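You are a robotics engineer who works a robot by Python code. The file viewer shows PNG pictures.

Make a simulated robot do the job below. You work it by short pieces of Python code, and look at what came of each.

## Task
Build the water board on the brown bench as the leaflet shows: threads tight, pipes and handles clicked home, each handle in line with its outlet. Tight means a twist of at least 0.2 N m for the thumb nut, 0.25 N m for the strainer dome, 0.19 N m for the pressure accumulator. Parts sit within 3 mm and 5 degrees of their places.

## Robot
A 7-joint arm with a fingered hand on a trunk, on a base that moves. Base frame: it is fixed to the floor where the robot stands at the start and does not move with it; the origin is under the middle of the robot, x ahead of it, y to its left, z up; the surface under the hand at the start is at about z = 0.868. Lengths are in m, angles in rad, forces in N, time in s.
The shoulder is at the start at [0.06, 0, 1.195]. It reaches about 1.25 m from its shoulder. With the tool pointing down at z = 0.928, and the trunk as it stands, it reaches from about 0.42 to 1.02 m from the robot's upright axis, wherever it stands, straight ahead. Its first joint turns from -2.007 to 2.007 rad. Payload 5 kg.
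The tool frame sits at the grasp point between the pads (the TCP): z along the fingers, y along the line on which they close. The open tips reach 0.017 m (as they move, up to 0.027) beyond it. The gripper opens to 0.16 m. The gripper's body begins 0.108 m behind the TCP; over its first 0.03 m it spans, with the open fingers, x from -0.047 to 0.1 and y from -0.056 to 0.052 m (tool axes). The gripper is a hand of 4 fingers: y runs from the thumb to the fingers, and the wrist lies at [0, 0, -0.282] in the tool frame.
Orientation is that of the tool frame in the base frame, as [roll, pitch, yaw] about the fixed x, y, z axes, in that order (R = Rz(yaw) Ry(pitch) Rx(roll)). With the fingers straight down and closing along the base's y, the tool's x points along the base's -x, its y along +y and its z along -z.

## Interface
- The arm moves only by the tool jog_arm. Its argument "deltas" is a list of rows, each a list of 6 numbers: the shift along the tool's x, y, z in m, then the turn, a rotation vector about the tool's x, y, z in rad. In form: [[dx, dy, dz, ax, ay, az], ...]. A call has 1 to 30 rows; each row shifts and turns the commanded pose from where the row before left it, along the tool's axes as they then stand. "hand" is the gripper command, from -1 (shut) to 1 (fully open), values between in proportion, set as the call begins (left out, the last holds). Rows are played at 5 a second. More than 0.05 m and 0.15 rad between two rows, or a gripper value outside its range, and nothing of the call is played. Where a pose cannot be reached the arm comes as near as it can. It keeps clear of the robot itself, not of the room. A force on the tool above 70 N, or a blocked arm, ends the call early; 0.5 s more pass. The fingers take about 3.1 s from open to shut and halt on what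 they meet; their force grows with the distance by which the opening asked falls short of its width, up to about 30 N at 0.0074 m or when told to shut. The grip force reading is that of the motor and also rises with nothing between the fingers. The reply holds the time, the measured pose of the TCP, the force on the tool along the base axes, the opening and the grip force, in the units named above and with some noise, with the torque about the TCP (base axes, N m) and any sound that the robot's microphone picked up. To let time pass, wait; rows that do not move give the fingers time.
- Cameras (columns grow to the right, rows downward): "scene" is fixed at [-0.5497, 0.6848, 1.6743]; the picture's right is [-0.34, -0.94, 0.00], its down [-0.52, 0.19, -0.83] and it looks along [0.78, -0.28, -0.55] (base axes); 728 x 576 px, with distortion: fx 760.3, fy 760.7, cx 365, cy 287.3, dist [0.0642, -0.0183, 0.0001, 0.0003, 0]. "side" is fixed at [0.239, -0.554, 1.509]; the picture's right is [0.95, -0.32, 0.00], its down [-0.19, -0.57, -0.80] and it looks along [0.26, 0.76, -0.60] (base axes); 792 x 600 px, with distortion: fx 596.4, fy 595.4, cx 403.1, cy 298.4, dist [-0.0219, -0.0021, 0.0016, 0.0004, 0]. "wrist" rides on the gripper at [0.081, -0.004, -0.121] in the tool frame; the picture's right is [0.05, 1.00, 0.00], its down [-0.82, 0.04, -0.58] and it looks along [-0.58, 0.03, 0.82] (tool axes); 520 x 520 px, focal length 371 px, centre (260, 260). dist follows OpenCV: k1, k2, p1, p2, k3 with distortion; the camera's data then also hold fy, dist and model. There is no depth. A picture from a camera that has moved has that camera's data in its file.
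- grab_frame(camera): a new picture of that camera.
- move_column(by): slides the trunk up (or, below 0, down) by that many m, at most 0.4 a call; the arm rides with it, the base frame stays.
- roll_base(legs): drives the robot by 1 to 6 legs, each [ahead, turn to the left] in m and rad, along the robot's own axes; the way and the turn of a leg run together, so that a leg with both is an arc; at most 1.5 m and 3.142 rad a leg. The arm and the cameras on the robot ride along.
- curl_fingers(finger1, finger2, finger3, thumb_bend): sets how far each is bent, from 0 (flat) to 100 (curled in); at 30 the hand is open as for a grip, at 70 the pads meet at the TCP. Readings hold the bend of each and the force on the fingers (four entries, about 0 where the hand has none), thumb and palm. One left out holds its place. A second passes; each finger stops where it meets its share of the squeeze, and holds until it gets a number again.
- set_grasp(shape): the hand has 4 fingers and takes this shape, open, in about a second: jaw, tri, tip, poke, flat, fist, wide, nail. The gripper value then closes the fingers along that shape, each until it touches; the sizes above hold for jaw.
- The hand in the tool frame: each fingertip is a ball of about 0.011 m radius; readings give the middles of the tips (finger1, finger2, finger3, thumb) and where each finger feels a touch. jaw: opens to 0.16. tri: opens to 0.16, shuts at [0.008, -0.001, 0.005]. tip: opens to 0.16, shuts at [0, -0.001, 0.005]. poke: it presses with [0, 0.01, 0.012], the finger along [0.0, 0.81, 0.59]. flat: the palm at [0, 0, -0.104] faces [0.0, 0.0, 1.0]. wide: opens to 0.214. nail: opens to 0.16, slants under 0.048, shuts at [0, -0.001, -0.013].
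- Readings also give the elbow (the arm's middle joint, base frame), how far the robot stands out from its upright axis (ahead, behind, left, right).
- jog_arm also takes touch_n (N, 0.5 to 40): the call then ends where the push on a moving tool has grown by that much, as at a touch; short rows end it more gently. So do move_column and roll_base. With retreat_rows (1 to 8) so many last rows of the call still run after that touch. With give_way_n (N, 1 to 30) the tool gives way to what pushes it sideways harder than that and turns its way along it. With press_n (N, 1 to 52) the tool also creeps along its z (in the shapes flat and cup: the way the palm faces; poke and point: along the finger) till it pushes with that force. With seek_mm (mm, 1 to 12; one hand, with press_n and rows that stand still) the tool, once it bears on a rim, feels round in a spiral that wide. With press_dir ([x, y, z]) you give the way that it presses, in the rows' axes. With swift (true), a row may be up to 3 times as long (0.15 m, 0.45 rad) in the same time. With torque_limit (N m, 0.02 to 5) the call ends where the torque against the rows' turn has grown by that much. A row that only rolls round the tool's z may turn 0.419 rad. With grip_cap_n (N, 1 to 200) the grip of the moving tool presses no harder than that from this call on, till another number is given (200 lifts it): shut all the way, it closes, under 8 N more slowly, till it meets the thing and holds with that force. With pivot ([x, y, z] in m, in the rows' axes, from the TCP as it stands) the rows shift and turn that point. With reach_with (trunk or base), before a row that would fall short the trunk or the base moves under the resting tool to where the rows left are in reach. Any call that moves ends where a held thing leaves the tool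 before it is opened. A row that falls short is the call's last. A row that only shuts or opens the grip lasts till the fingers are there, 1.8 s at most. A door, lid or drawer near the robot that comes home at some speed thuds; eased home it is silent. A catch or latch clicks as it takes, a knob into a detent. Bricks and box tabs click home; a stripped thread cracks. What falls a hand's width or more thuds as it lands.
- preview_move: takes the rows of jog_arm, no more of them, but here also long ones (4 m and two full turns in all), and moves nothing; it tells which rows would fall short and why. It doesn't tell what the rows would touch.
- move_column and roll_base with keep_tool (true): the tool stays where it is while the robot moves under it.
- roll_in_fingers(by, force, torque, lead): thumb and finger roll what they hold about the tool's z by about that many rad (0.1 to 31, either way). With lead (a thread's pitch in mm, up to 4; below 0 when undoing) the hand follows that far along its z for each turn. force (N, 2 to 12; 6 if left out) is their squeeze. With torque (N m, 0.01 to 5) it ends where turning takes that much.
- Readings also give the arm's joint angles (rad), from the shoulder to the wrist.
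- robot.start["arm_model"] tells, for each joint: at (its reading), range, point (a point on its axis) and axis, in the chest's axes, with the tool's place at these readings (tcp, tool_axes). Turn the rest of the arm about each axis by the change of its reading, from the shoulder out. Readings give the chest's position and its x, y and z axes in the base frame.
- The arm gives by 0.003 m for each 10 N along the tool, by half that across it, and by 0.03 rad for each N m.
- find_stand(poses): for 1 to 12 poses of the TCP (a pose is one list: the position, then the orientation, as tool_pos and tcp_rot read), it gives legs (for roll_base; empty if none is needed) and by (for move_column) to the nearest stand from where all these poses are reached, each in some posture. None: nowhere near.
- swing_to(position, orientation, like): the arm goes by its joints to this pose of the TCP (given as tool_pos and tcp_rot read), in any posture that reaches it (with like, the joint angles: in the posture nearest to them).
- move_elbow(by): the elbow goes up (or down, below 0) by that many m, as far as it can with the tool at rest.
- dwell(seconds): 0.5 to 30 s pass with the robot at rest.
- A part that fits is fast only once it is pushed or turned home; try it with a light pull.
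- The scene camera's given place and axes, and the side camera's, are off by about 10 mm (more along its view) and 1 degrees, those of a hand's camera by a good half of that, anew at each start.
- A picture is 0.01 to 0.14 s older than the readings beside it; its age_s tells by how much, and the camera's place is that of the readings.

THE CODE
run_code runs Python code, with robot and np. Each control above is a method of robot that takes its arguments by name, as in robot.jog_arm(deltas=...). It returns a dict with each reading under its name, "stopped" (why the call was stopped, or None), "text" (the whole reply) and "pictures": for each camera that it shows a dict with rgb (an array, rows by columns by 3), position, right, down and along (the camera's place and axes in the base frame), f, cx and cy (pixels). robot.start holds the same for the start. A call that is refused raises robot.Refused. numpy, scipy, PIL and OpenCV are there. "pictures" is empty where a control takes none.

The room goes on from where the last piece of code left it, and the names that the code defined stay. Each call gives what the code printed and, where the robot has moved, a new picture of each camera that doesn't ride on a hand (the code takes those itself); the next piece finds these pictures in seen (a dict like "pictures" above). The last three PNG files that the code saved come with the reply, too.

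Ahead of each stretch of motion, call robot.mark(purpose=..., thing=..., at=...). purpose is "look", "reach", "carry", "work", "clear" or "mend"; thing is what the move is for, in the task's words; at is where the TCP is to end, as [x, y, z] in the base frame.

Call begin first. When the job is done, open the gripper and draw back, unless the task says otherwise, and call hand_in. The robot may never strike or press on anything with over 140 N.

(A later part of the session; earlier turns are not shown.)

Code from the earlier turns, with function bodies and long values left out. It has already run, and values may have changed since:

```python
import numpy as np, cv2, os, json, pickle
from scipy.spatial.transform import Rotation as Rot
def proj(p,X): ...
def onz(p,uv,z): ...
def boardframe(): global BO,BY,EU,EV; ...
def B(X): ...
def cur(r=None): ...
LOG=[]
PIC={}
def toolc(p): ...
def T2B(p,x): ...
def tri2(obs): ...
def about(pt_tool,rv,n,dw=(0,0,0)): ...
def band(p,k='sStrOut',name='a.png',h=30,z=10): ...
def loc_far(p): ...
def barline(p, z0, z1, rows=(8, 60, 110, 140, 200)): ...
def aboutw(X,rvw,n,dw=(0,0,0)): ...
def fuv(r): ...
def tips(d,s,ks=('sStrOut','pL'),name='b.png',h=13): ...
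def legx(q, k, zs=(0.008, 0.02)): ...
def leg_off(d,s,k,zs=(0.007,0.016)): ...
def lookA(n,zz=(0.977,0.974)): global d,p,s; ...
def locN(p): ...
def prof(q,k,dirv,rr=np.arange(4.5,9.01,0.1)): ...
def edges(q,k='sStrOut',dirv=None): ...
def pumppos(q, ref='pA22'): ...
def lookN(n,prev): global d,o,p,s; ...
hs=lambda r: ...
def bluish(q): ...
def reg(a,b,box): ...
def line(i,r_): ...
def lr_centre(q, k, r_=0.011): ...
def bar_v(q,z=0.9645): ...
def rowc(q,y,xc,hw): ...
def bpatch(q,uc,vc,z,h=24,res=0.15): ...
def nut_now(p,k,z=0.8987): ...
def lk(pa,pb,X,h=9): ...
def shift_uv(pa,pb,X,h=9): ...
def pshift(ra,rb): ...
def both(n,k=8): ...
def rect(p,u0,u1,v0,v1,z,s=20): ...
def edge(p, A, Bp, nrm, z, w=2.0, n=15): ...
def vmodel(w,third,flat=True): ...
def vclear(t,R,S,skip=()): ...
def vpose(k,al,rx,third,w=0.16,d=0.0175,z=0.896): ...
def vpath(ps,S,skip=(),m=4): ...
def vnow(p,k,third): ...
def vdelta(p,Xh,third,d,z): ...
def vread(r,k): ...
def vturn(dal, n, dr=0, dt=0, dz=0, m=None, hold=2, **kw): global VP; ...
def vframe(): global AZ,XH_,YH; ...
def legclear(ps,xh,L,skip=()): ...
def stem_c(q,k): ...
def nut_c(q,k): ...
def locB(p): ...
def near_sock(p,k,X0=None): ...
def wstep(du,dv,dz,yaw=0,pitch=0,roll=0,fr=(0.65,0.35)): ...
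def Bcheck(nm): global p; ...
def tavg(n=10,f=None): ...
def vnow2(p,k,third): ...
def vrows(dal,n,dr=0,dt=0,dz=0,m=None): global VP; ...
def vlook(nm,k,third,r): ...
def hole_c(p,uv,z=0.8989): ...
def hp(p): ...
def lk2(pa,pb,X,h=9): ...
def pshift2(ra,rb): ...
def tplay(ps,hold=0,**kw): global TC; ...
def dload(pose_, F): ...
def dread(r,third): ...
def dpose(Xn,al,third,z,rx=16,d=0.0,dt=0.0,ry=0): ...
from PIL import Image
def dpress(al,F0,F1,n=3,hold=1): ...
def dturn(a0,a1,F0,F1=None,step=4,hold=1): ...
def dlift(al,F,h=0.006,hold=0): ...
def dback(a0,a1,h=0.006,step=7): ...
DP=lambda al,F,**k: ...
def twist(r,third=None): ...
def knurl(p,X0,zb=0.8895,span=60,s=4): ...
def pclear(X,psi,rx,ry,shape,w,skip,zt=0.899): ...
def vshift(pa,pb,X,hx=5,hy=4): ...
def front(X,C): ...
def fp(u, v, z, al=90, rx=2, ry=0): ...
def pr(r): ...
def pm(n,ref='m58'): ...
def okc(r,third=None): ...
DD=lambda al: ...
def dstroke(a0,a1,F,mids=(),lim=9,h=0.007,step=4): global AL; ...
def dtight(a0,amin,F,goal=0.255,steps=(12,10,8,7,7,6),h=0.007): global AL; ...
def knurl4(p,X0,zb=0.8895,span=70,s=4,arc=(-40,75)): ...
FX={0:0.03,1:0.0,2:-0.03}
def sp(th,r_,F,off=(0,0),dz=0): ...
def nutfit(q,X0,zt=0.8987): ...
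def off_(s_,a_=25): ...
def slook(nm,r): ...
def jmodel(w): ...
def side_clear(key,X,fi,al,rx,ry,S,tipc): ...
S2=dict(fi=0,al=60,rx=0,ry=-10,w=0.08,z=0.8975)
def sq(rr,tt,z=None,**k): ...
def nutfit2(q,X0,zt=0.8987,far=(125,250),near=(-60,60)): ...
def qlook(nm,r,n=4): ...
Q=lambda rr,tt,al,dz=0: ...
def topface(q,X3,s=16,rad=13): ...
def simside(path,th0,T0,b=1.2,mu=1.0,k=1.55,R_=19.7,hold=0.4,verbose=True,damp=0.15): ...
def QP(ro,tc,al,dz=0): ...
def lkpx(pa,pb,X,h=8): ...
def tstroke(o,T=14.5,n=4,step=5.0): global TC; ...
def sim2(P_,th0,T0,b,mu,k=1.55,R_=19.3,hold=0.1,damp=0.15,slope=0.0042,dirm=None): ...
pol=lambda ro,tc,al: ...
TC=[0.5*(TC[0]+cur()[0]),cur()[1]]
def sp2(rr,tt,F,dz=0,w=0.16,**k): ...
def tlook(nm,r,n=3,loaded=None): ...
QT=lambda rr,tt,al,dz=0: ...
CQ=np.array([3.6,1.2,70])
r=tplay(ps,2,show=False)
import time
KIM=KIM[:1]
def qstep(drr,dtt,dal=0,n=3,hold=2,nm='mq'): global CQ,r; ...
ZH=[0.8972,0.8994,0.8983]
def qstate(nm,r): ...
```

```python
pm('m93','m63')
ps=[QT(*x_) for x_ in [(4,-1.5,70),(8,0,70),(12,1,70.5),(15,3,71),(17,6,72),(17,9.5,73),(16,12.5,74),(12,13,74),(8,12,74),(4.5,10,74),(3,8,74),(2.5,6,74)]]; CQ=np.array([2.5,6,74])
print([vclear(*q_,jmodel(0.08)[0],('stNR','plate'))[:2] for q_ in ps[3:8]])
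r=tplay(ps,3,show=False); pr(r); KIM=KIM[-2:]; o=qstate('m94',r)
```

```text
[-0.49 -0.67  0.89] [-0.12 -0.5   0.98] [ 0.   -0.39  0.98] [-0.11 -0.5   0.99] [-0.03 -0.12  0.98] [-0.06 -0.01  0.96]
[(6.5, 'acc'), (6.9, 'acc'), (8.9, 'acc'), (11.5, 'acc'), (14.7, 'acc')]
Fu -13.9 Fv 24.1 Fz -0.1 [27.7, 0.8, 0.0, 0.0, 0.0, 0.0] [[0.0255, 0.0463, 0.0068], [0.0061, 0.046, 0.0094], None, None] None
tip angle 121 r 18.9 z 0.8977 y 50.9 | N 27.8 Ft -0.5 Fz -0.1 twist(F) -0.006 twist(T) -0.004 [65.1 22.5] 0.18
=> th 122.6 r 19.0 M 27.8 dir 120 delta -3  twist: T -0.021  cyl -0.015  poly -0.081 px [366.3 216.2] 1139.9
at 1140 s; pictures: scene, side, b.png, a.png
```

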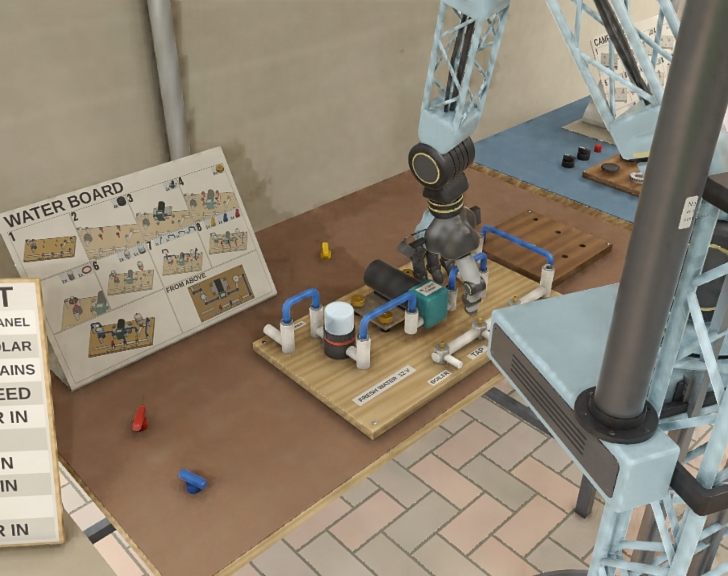

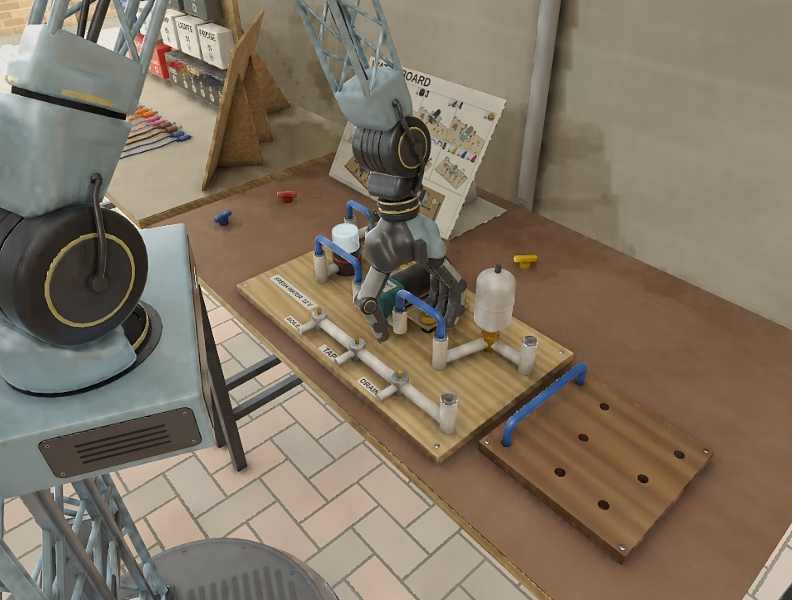

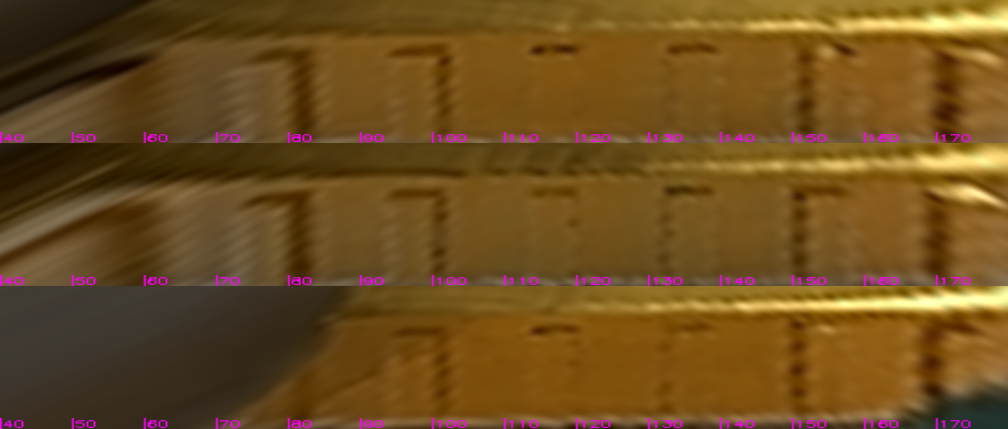

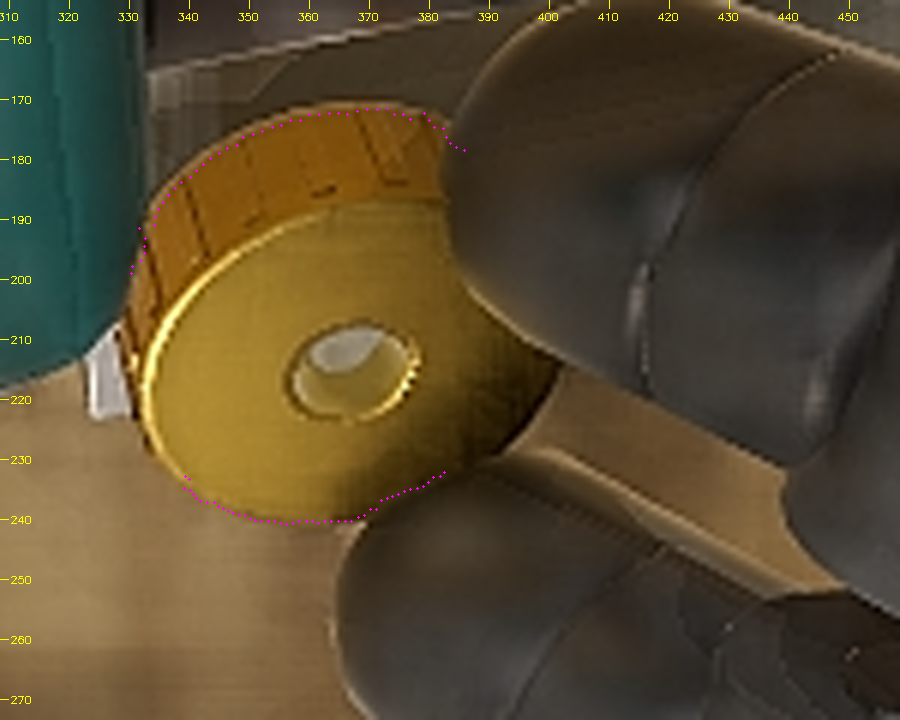

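View /tmp

```text
4.0K	/tmp
```

```python
import inspect
import os; print(os.getcwd())
o=qstate('m95',r); pr(r); print(r['fingertips'], r['tool_pos'], r['tcp_rot'])
Image.fromarray(PIC['m95']['rgb']).resize((1040,1040),Image.BICUBIC).save('c.png')
```

```text
/workdir/runs/start0
tip angle 121 r 18.9 z 0.8977 y 50.9 | N 27.8 Ft -0.5 Fz -0.1 twist(F) -0.007 twist(T) -0.004 [65.1 22.5] 0.17
=> th 122.9 r 19.0 M 27.8 dir 120 delta -3  twist: T -0.023  cyl -0.017  poly -0.083 px [366.3 216.2] 1139.9
Fu -13.9 Fv 24.1 Fz -0.1 [27.7, 0.8, 0.0, 0.0, 0.0, 0.0] [[0.0255, 0.0463, 0.0068], [0.0061, 0.046, 0.0094], None, None] None
[[0.0303, 0.0509, 0.007], [-0.0002, 0.0511, 0.0056], [-0.0301, 0.0502, 0.0061], [-0.0001, -0.0525, 0.004]] [0.4799, 0.1276, 0.9107] [3.126, 0.184, 1.715]
at 1140 s; pictures: b.png, a.png, c.png
```

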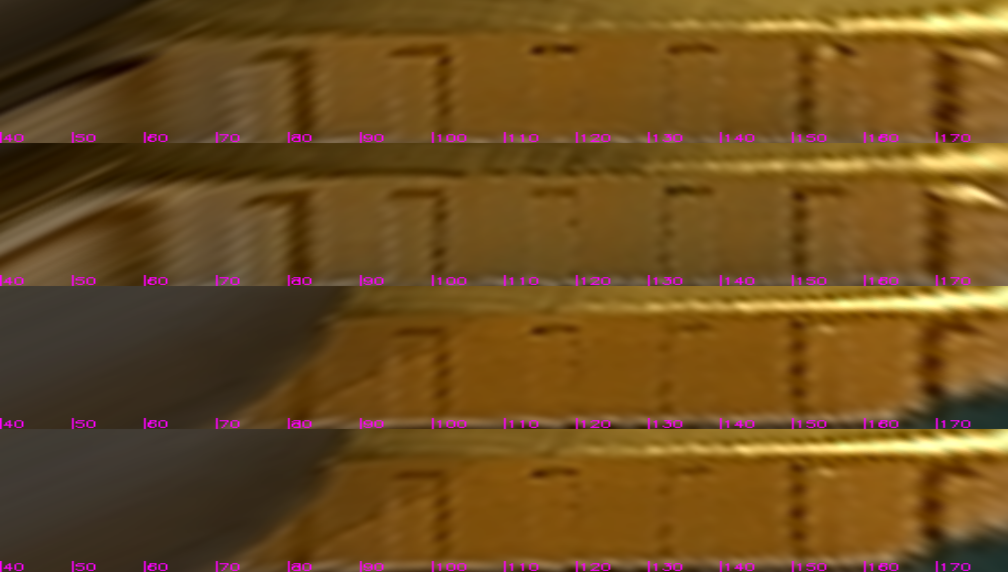

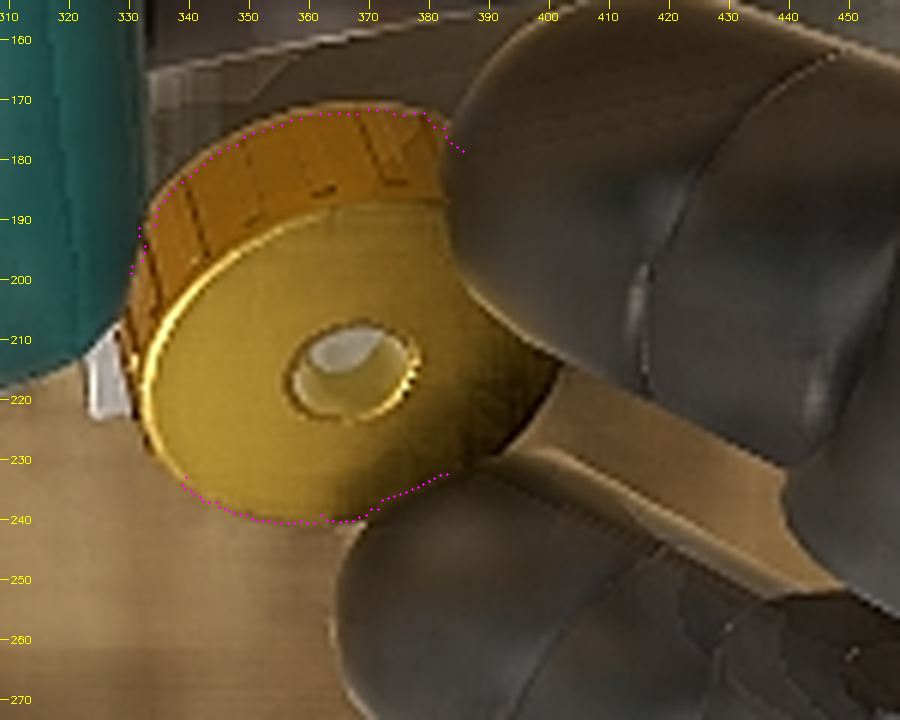

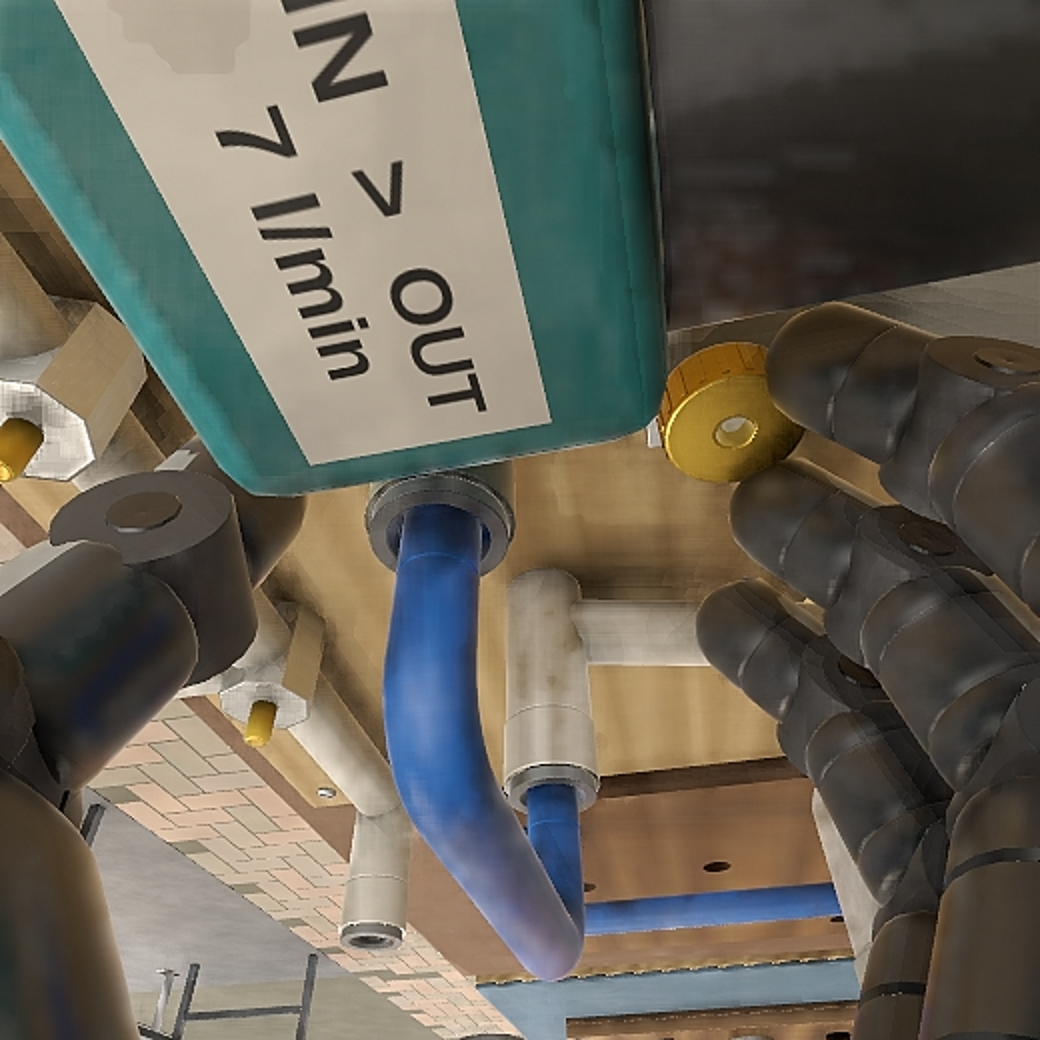

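```python
o=qstep(0,-4,0,n=3,hold=3,nm='m96')
```

```text
Fu -22.6 Fv 25.3 Fz -0.7 [32.8, 0.2, 0.0, 0.0, 0.1, 0.0] [[0.0258, 0.0456, 0.0069], [0.0066, 0.0438, 0.0092], None, None] None
[ 2.5  2.  74. ]
tip angle 118 r 20.2 z 0.9001 y 52.5 | N 33.0 Ft 8.0 Fz -0.7 twist(F) 0.097 twist(T) 0.070 [66.2 22.3] 0.24
=> th 114.4 r 19.9 M 33.9 dir 132 delta 17  twist: T 0.109  cyl 0.123  poly 0.131 px [364.9 213.6] 1141.6
at 1142 s; pictures: scene, side, b.png, a.png
```

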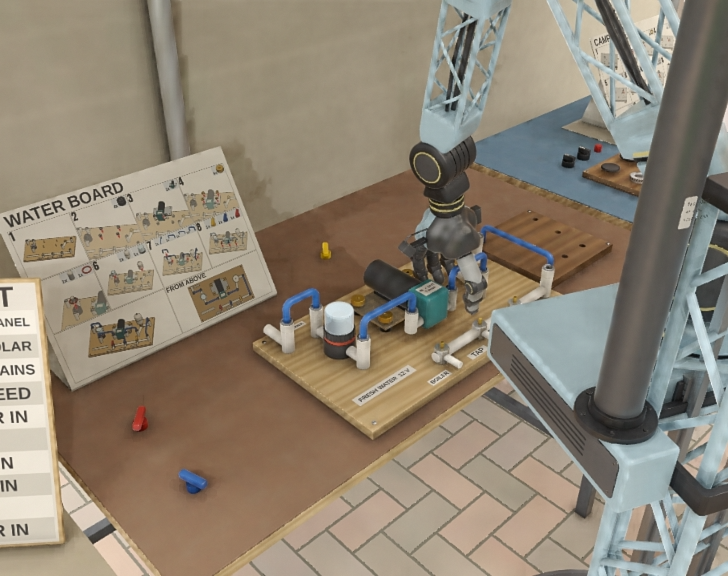

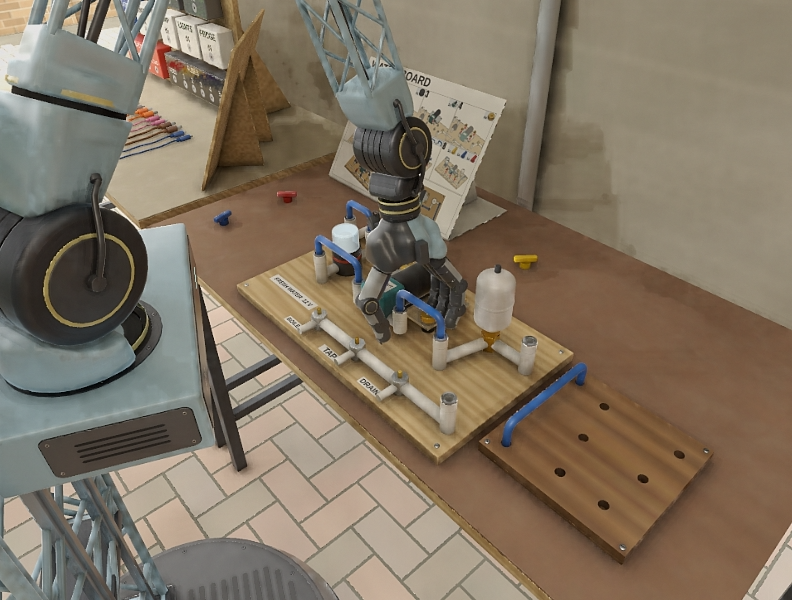

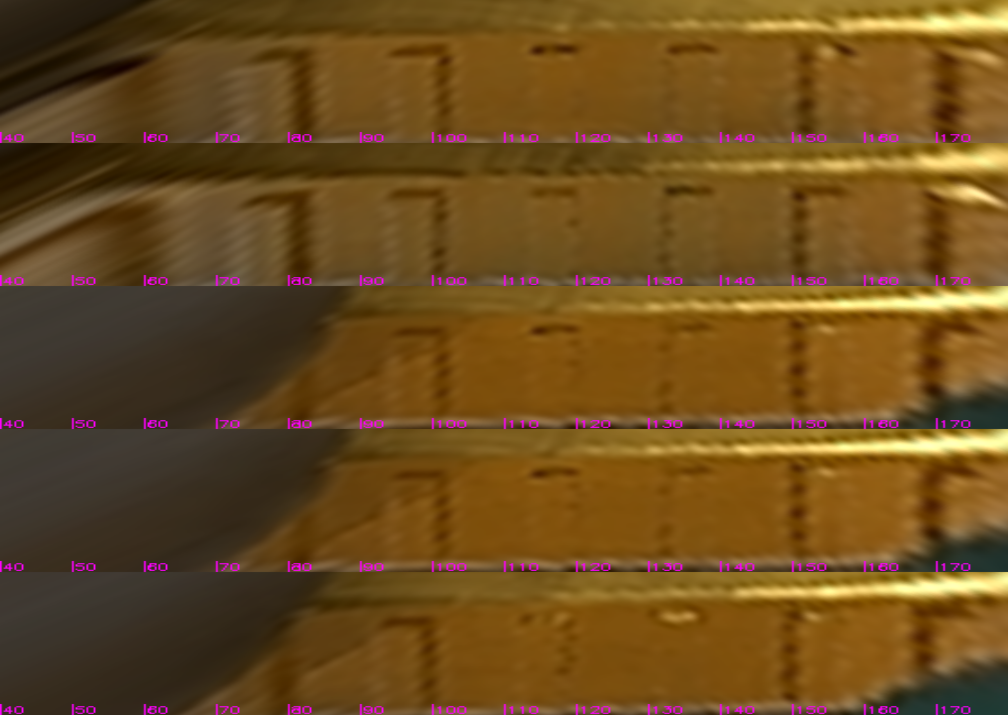

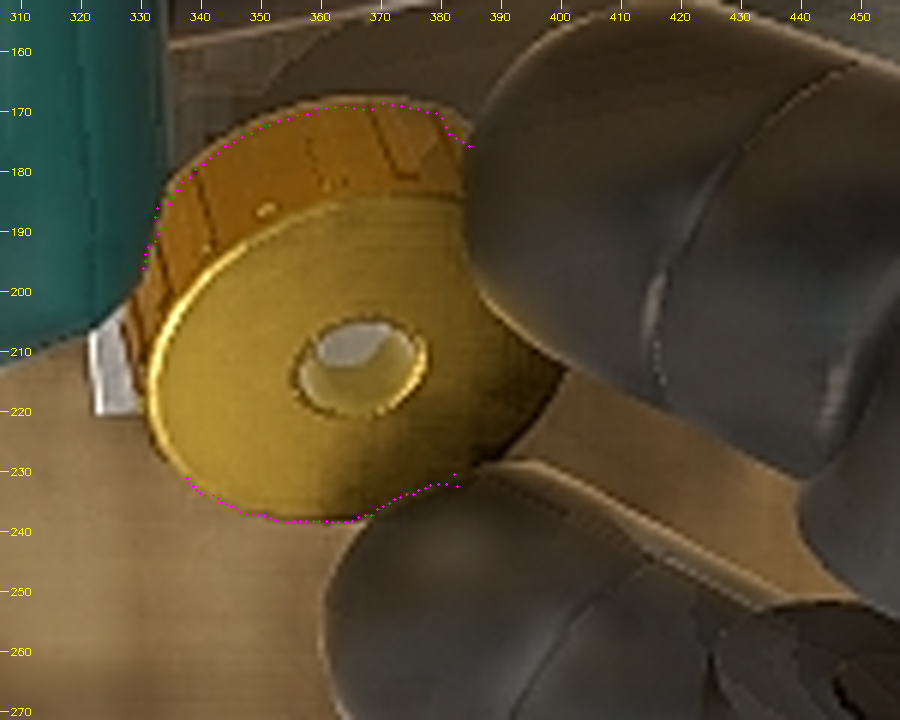

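```python
o=qstep(-1.5,-3,0,n=3,hold=3,nm='m97'); print(r['fingertips'])
```

```text
Fu -26.5 Fv 29.5 Fz -0.6 [38.2, 0.3, 0.0, 0.0, 0.0, 0.0] [[0.0264, 0.048, 0.0064], None, None, None] None
[ 1. -1. 74.]
tip angle 117 r 19.7 z 0.9001 y 53.4 | N 38.4 Ft 10.0 Fz -0.6 twist(F) 0.122 twist(T) 0.120 [65.5 22.9] 0.28
=> th 115.1 r 19.6 M 39.7 dir 132 delta 17  twist: T 0.152  cyl 0.140  poly 0.144 px [368. 213.] 1143.0
[[0.0297, 0.0534, 0.0059], [0.0001, 0.0508, 0.007], [-0.0301, 0.0502, 0.0061], [-0.0001, -0.0525, 0.004]]
at 1143 s; pictures: scene, side, b.png, a.png
```

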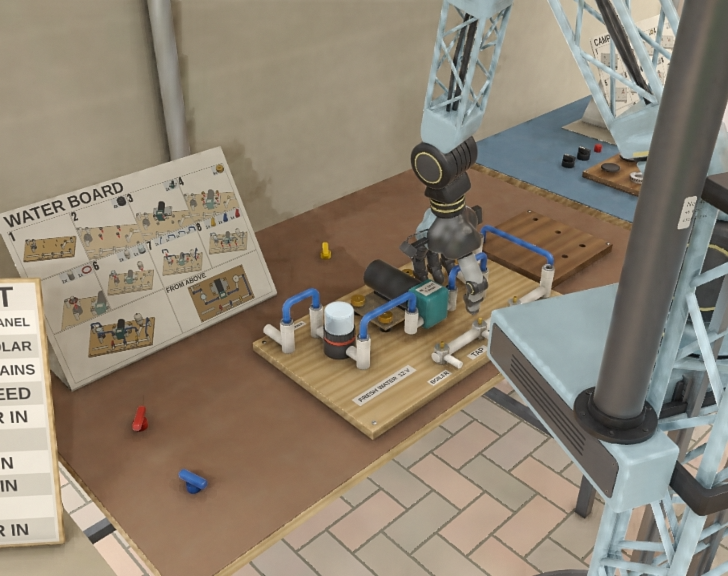

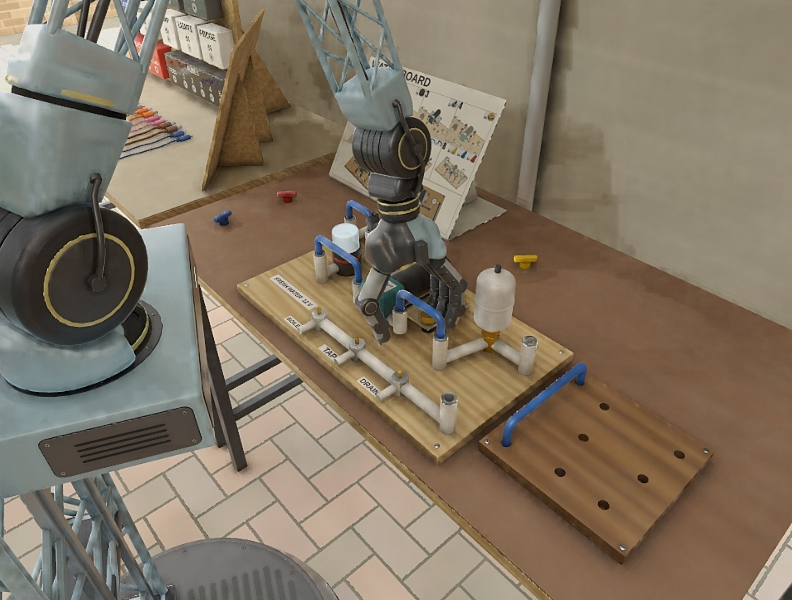

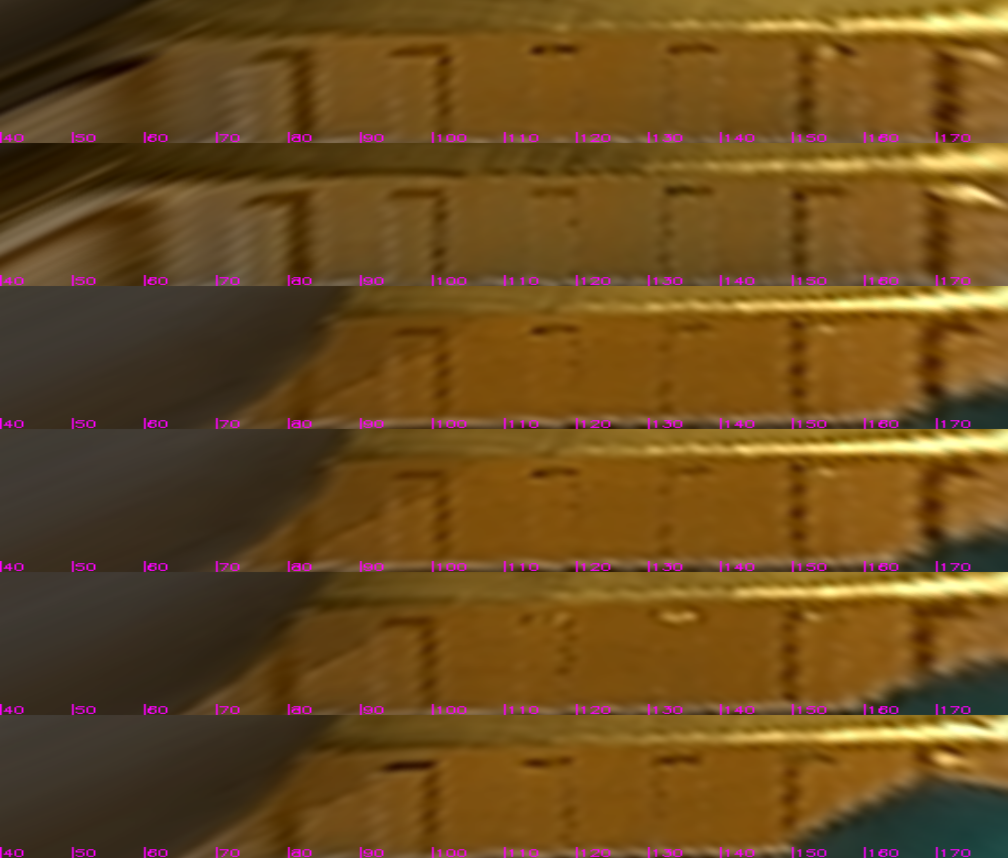

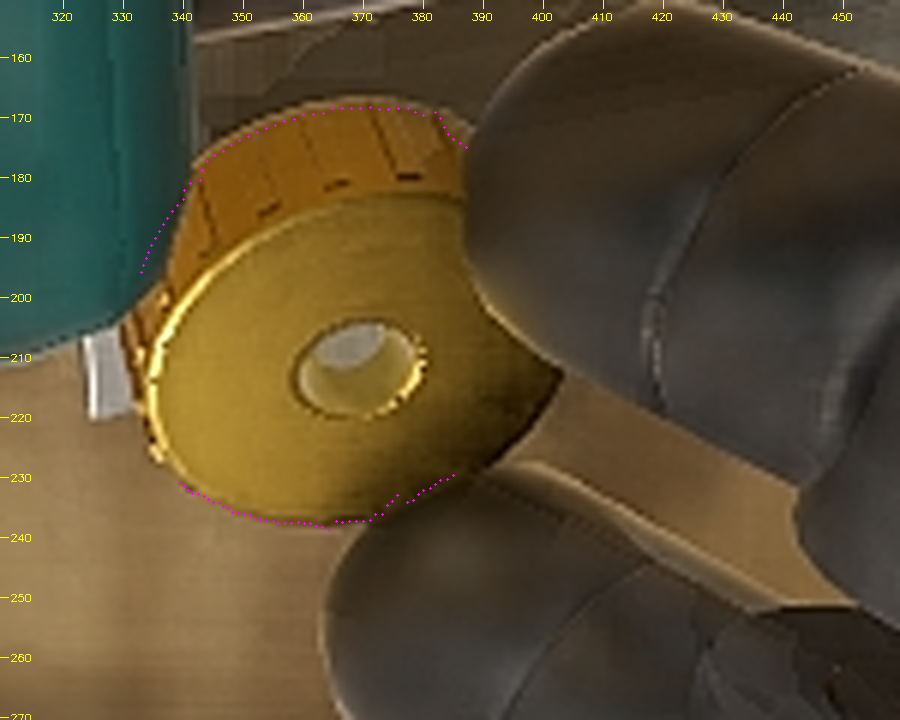

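```python
o=qstep(-0.7,-3,0,n=3,hold=3,nm='m98'); print(r['fingertips'])
```

```text
Fu -25.5 Fv 31.2 Fz 5.9 [42.4, 0.0, 0.0, 0.1, 0.0, 0.1] [[0.0329, 0.0493, 0.0148], None, None, None] None
[ 0.3 -4.  74. ]
tip angle 86 r 10.8 z 0.9089 y 49.2 | N 29.4 Ft 27.6 Fz 5.9 twist(F) 0.337 twist(T) -0.326 [66.4 22.8] 0.14
=> th 63.6 r 14.3 M 40.3 dir 129 delta 66  twist: T -0.101  cyl 0.448  poly 0.442 px [370.7 175.6] 1144.7
[[0.0301, 0.0492, 0.0047], [0.0001, 0.0508, 0.007], [-0.0301, 0.0502, 0.0061], [-0.0001, -0.0525, 0.004]]
at 1145 s; pictures: scene, side, b.png, a.png
```

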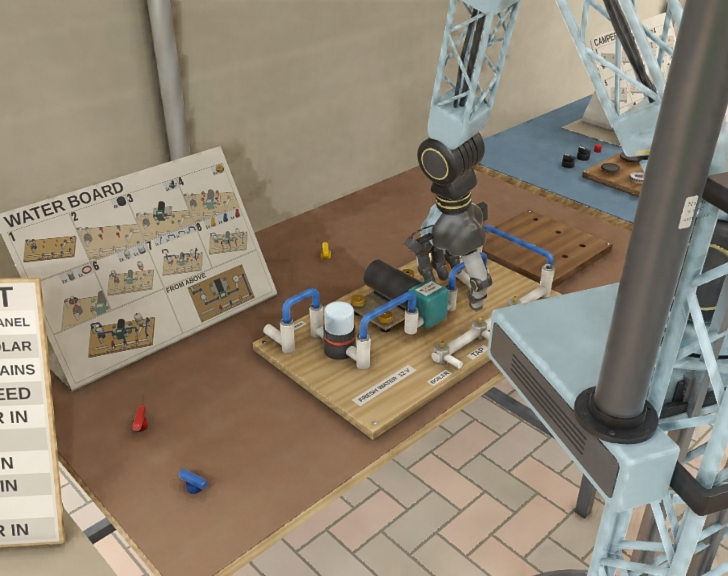

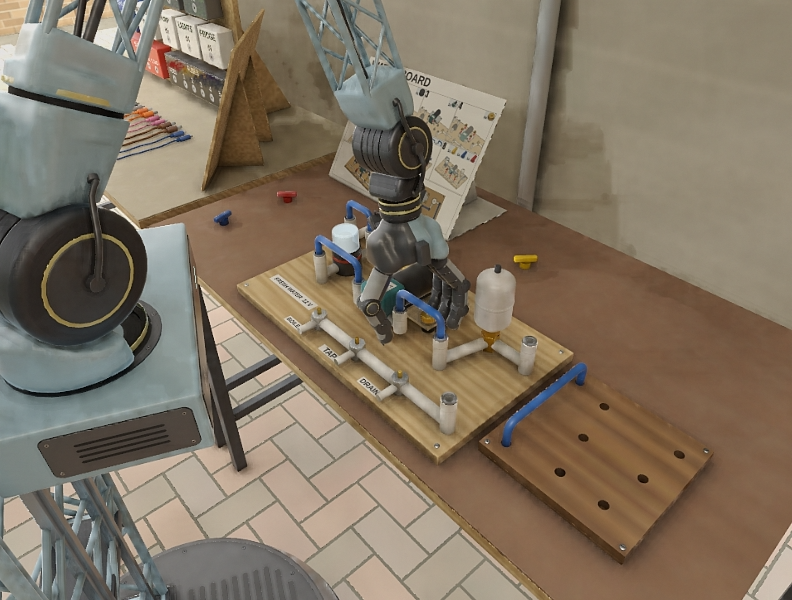

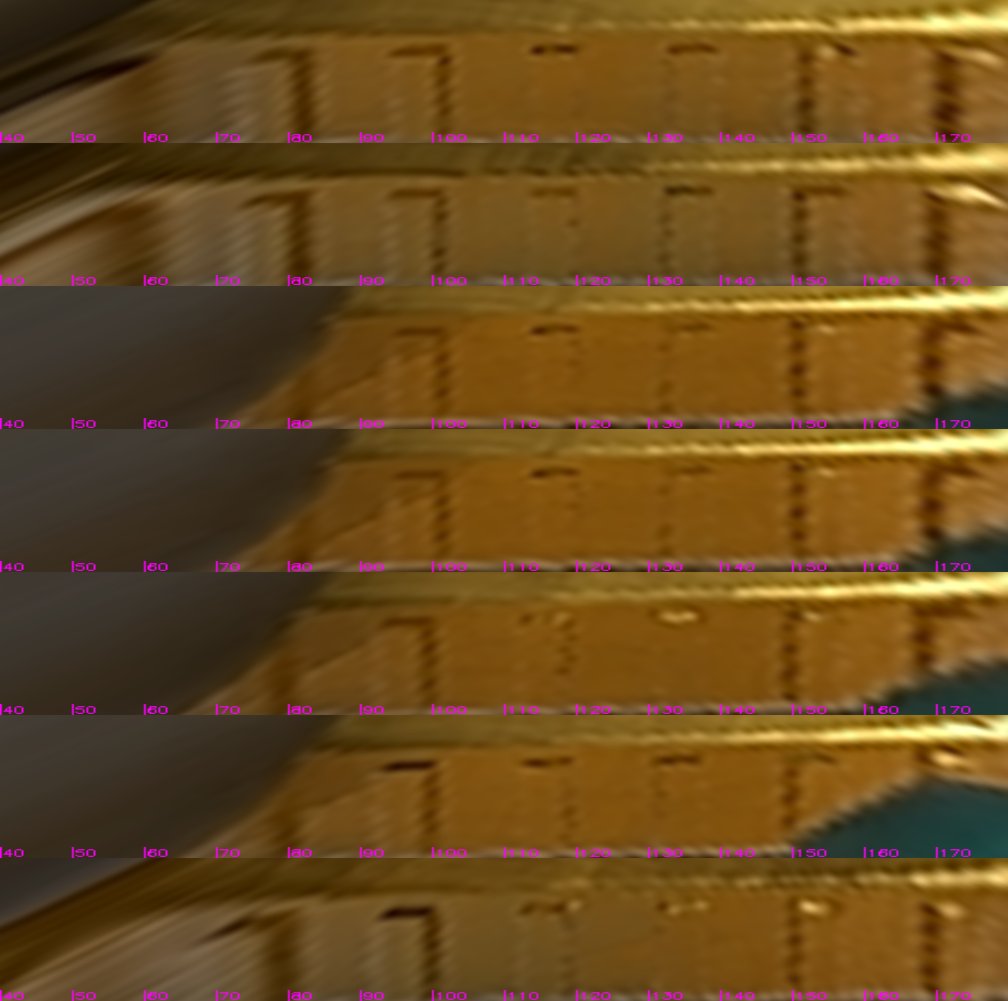

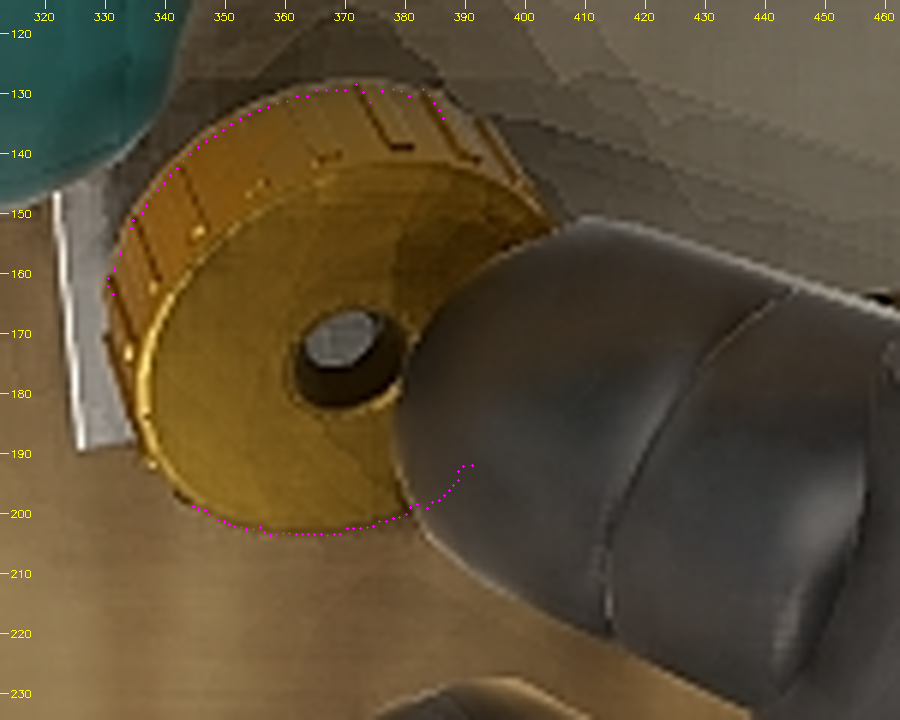

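```python
for k in range(-6,0):
    x=LOG[k]; rr_=x if isinstance(x,dict) else None
    print(k, type(x))
print(r['text'])
p_,R_=cur(); print('cmd',TC[0],'meas',p_, np.round(B(p_)-B(TC[0]),1), (p_-TC[0])[2], np.degrees(Rot.from_matrix(TC[1].T@R_).as_rotvec()))
print(robot.start['arm_model'])
```

```text
-6 <class 'dict'>
-5 <class 'dict'>
-4 <class 'dict'>
-3 <class 'dict'>
-2 <class 'dict'>
-1 <class 'dict'>
time: 1144.7
tool_pos: [0.48, 0.115, 0.9162]
tcp_rot: [3.096, 0.164, 1.713]
wrist_force: [17.9, 21.2, 16.2]
mean force: [18.52, 35.78, 5.87]
ft_torque: [1.0, -1.14, 0.31]
gripper_width: 0.0799
grip_force: 0.1
shape: jaw
bend: [51.0, 50.0, 50.0, 50.0]
finger forces: [42.4, 0.0, 0.0, 0.1, 0.0, 0.1]
fingertips: [[0.0301, 0.0492, 0.0047], [0.0001, 0.0508, 0.007], [-0.0301, 0.0502, 0.0061], [-0.0001, -0.0525, 0.004]]
touch: [[0.0329, 0.0493, 0.0148], -, -, -]
joint angles: [-0.681, 0.49, -0.335, 2.395, -0.065, 0.276, 0.298]
elbow: [0.2777, 0.1593, 1.6195]
joints allow a turn about the tool's z of: [3.84, -4.363]
trunk travel left (down, up): [-0.553, 0.437]
robot x, y, heading: [0.0013, 0.0025, -0.005]
stands out: [0.568, 0.31, 0.35, 0.35]
chest position: [0.0012, -0.0001, 1.1982]
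chest axes: [[1.0, -0.0017, -0.0001], [0.0017, 1.0, 0.0003], [0.0001, -0.0003, 1.0]]
stops so far: 1, the hardest at 86 N
cmd [0.4707 0.108  0.9081] meas [0.48   0.115  0.9162] [-2.7 11.3  8.1] 0.008085967038017672 [-2.7621  1.6222 -0.7976]
{'at': [0.2351, 0.23579, 0.26023, 1.86977, -0.07016, 1.04493, -1.51721], 'range': [[-1.95477, 1.95477], [-0.31416, 2.70526], [-2.56563, 2.56563], [0.03491, 2.56563], [-2.86234, 2.86234], [-2.00713, 2.00713], [-3.00197, 3.00197]], 'point': [[0.0599, -0.0001, -0.0999], [0.0599, -0.0001, 0.0001], [0.0939, -0.0082, 0.1457], [0.2154, -0.0259, 0.4757], [0.3645, -0.0209, 0.439], [0.6351, -0.0065, 0.2817], [0.6351, -0.0065, 0.2117]], 'axis': [[0.0001, 0.0001, -1.0], [0.2329, 0.9725, 0.0001], [0.2271, -0.0545, 0.9723], [-0.0183, 0.998, 0.0602], [0.8636, 0.0461, -0.502], [-0.0536, 0.9986, -0.0005], [0.0001, -0.0005, -1.0]], 'slides': [False, False, False, False, False, False, False], 'tcp': [0.6351, -0.0066, 0.0], 'tool_axes': [[-1.0, -0.0001, -0.0001], [-0.0001, 1.0, -0.0005], [0.0001, -0.0005, -1.0]]}
at 1145 s; pictures: none, as the robot has not moved
```

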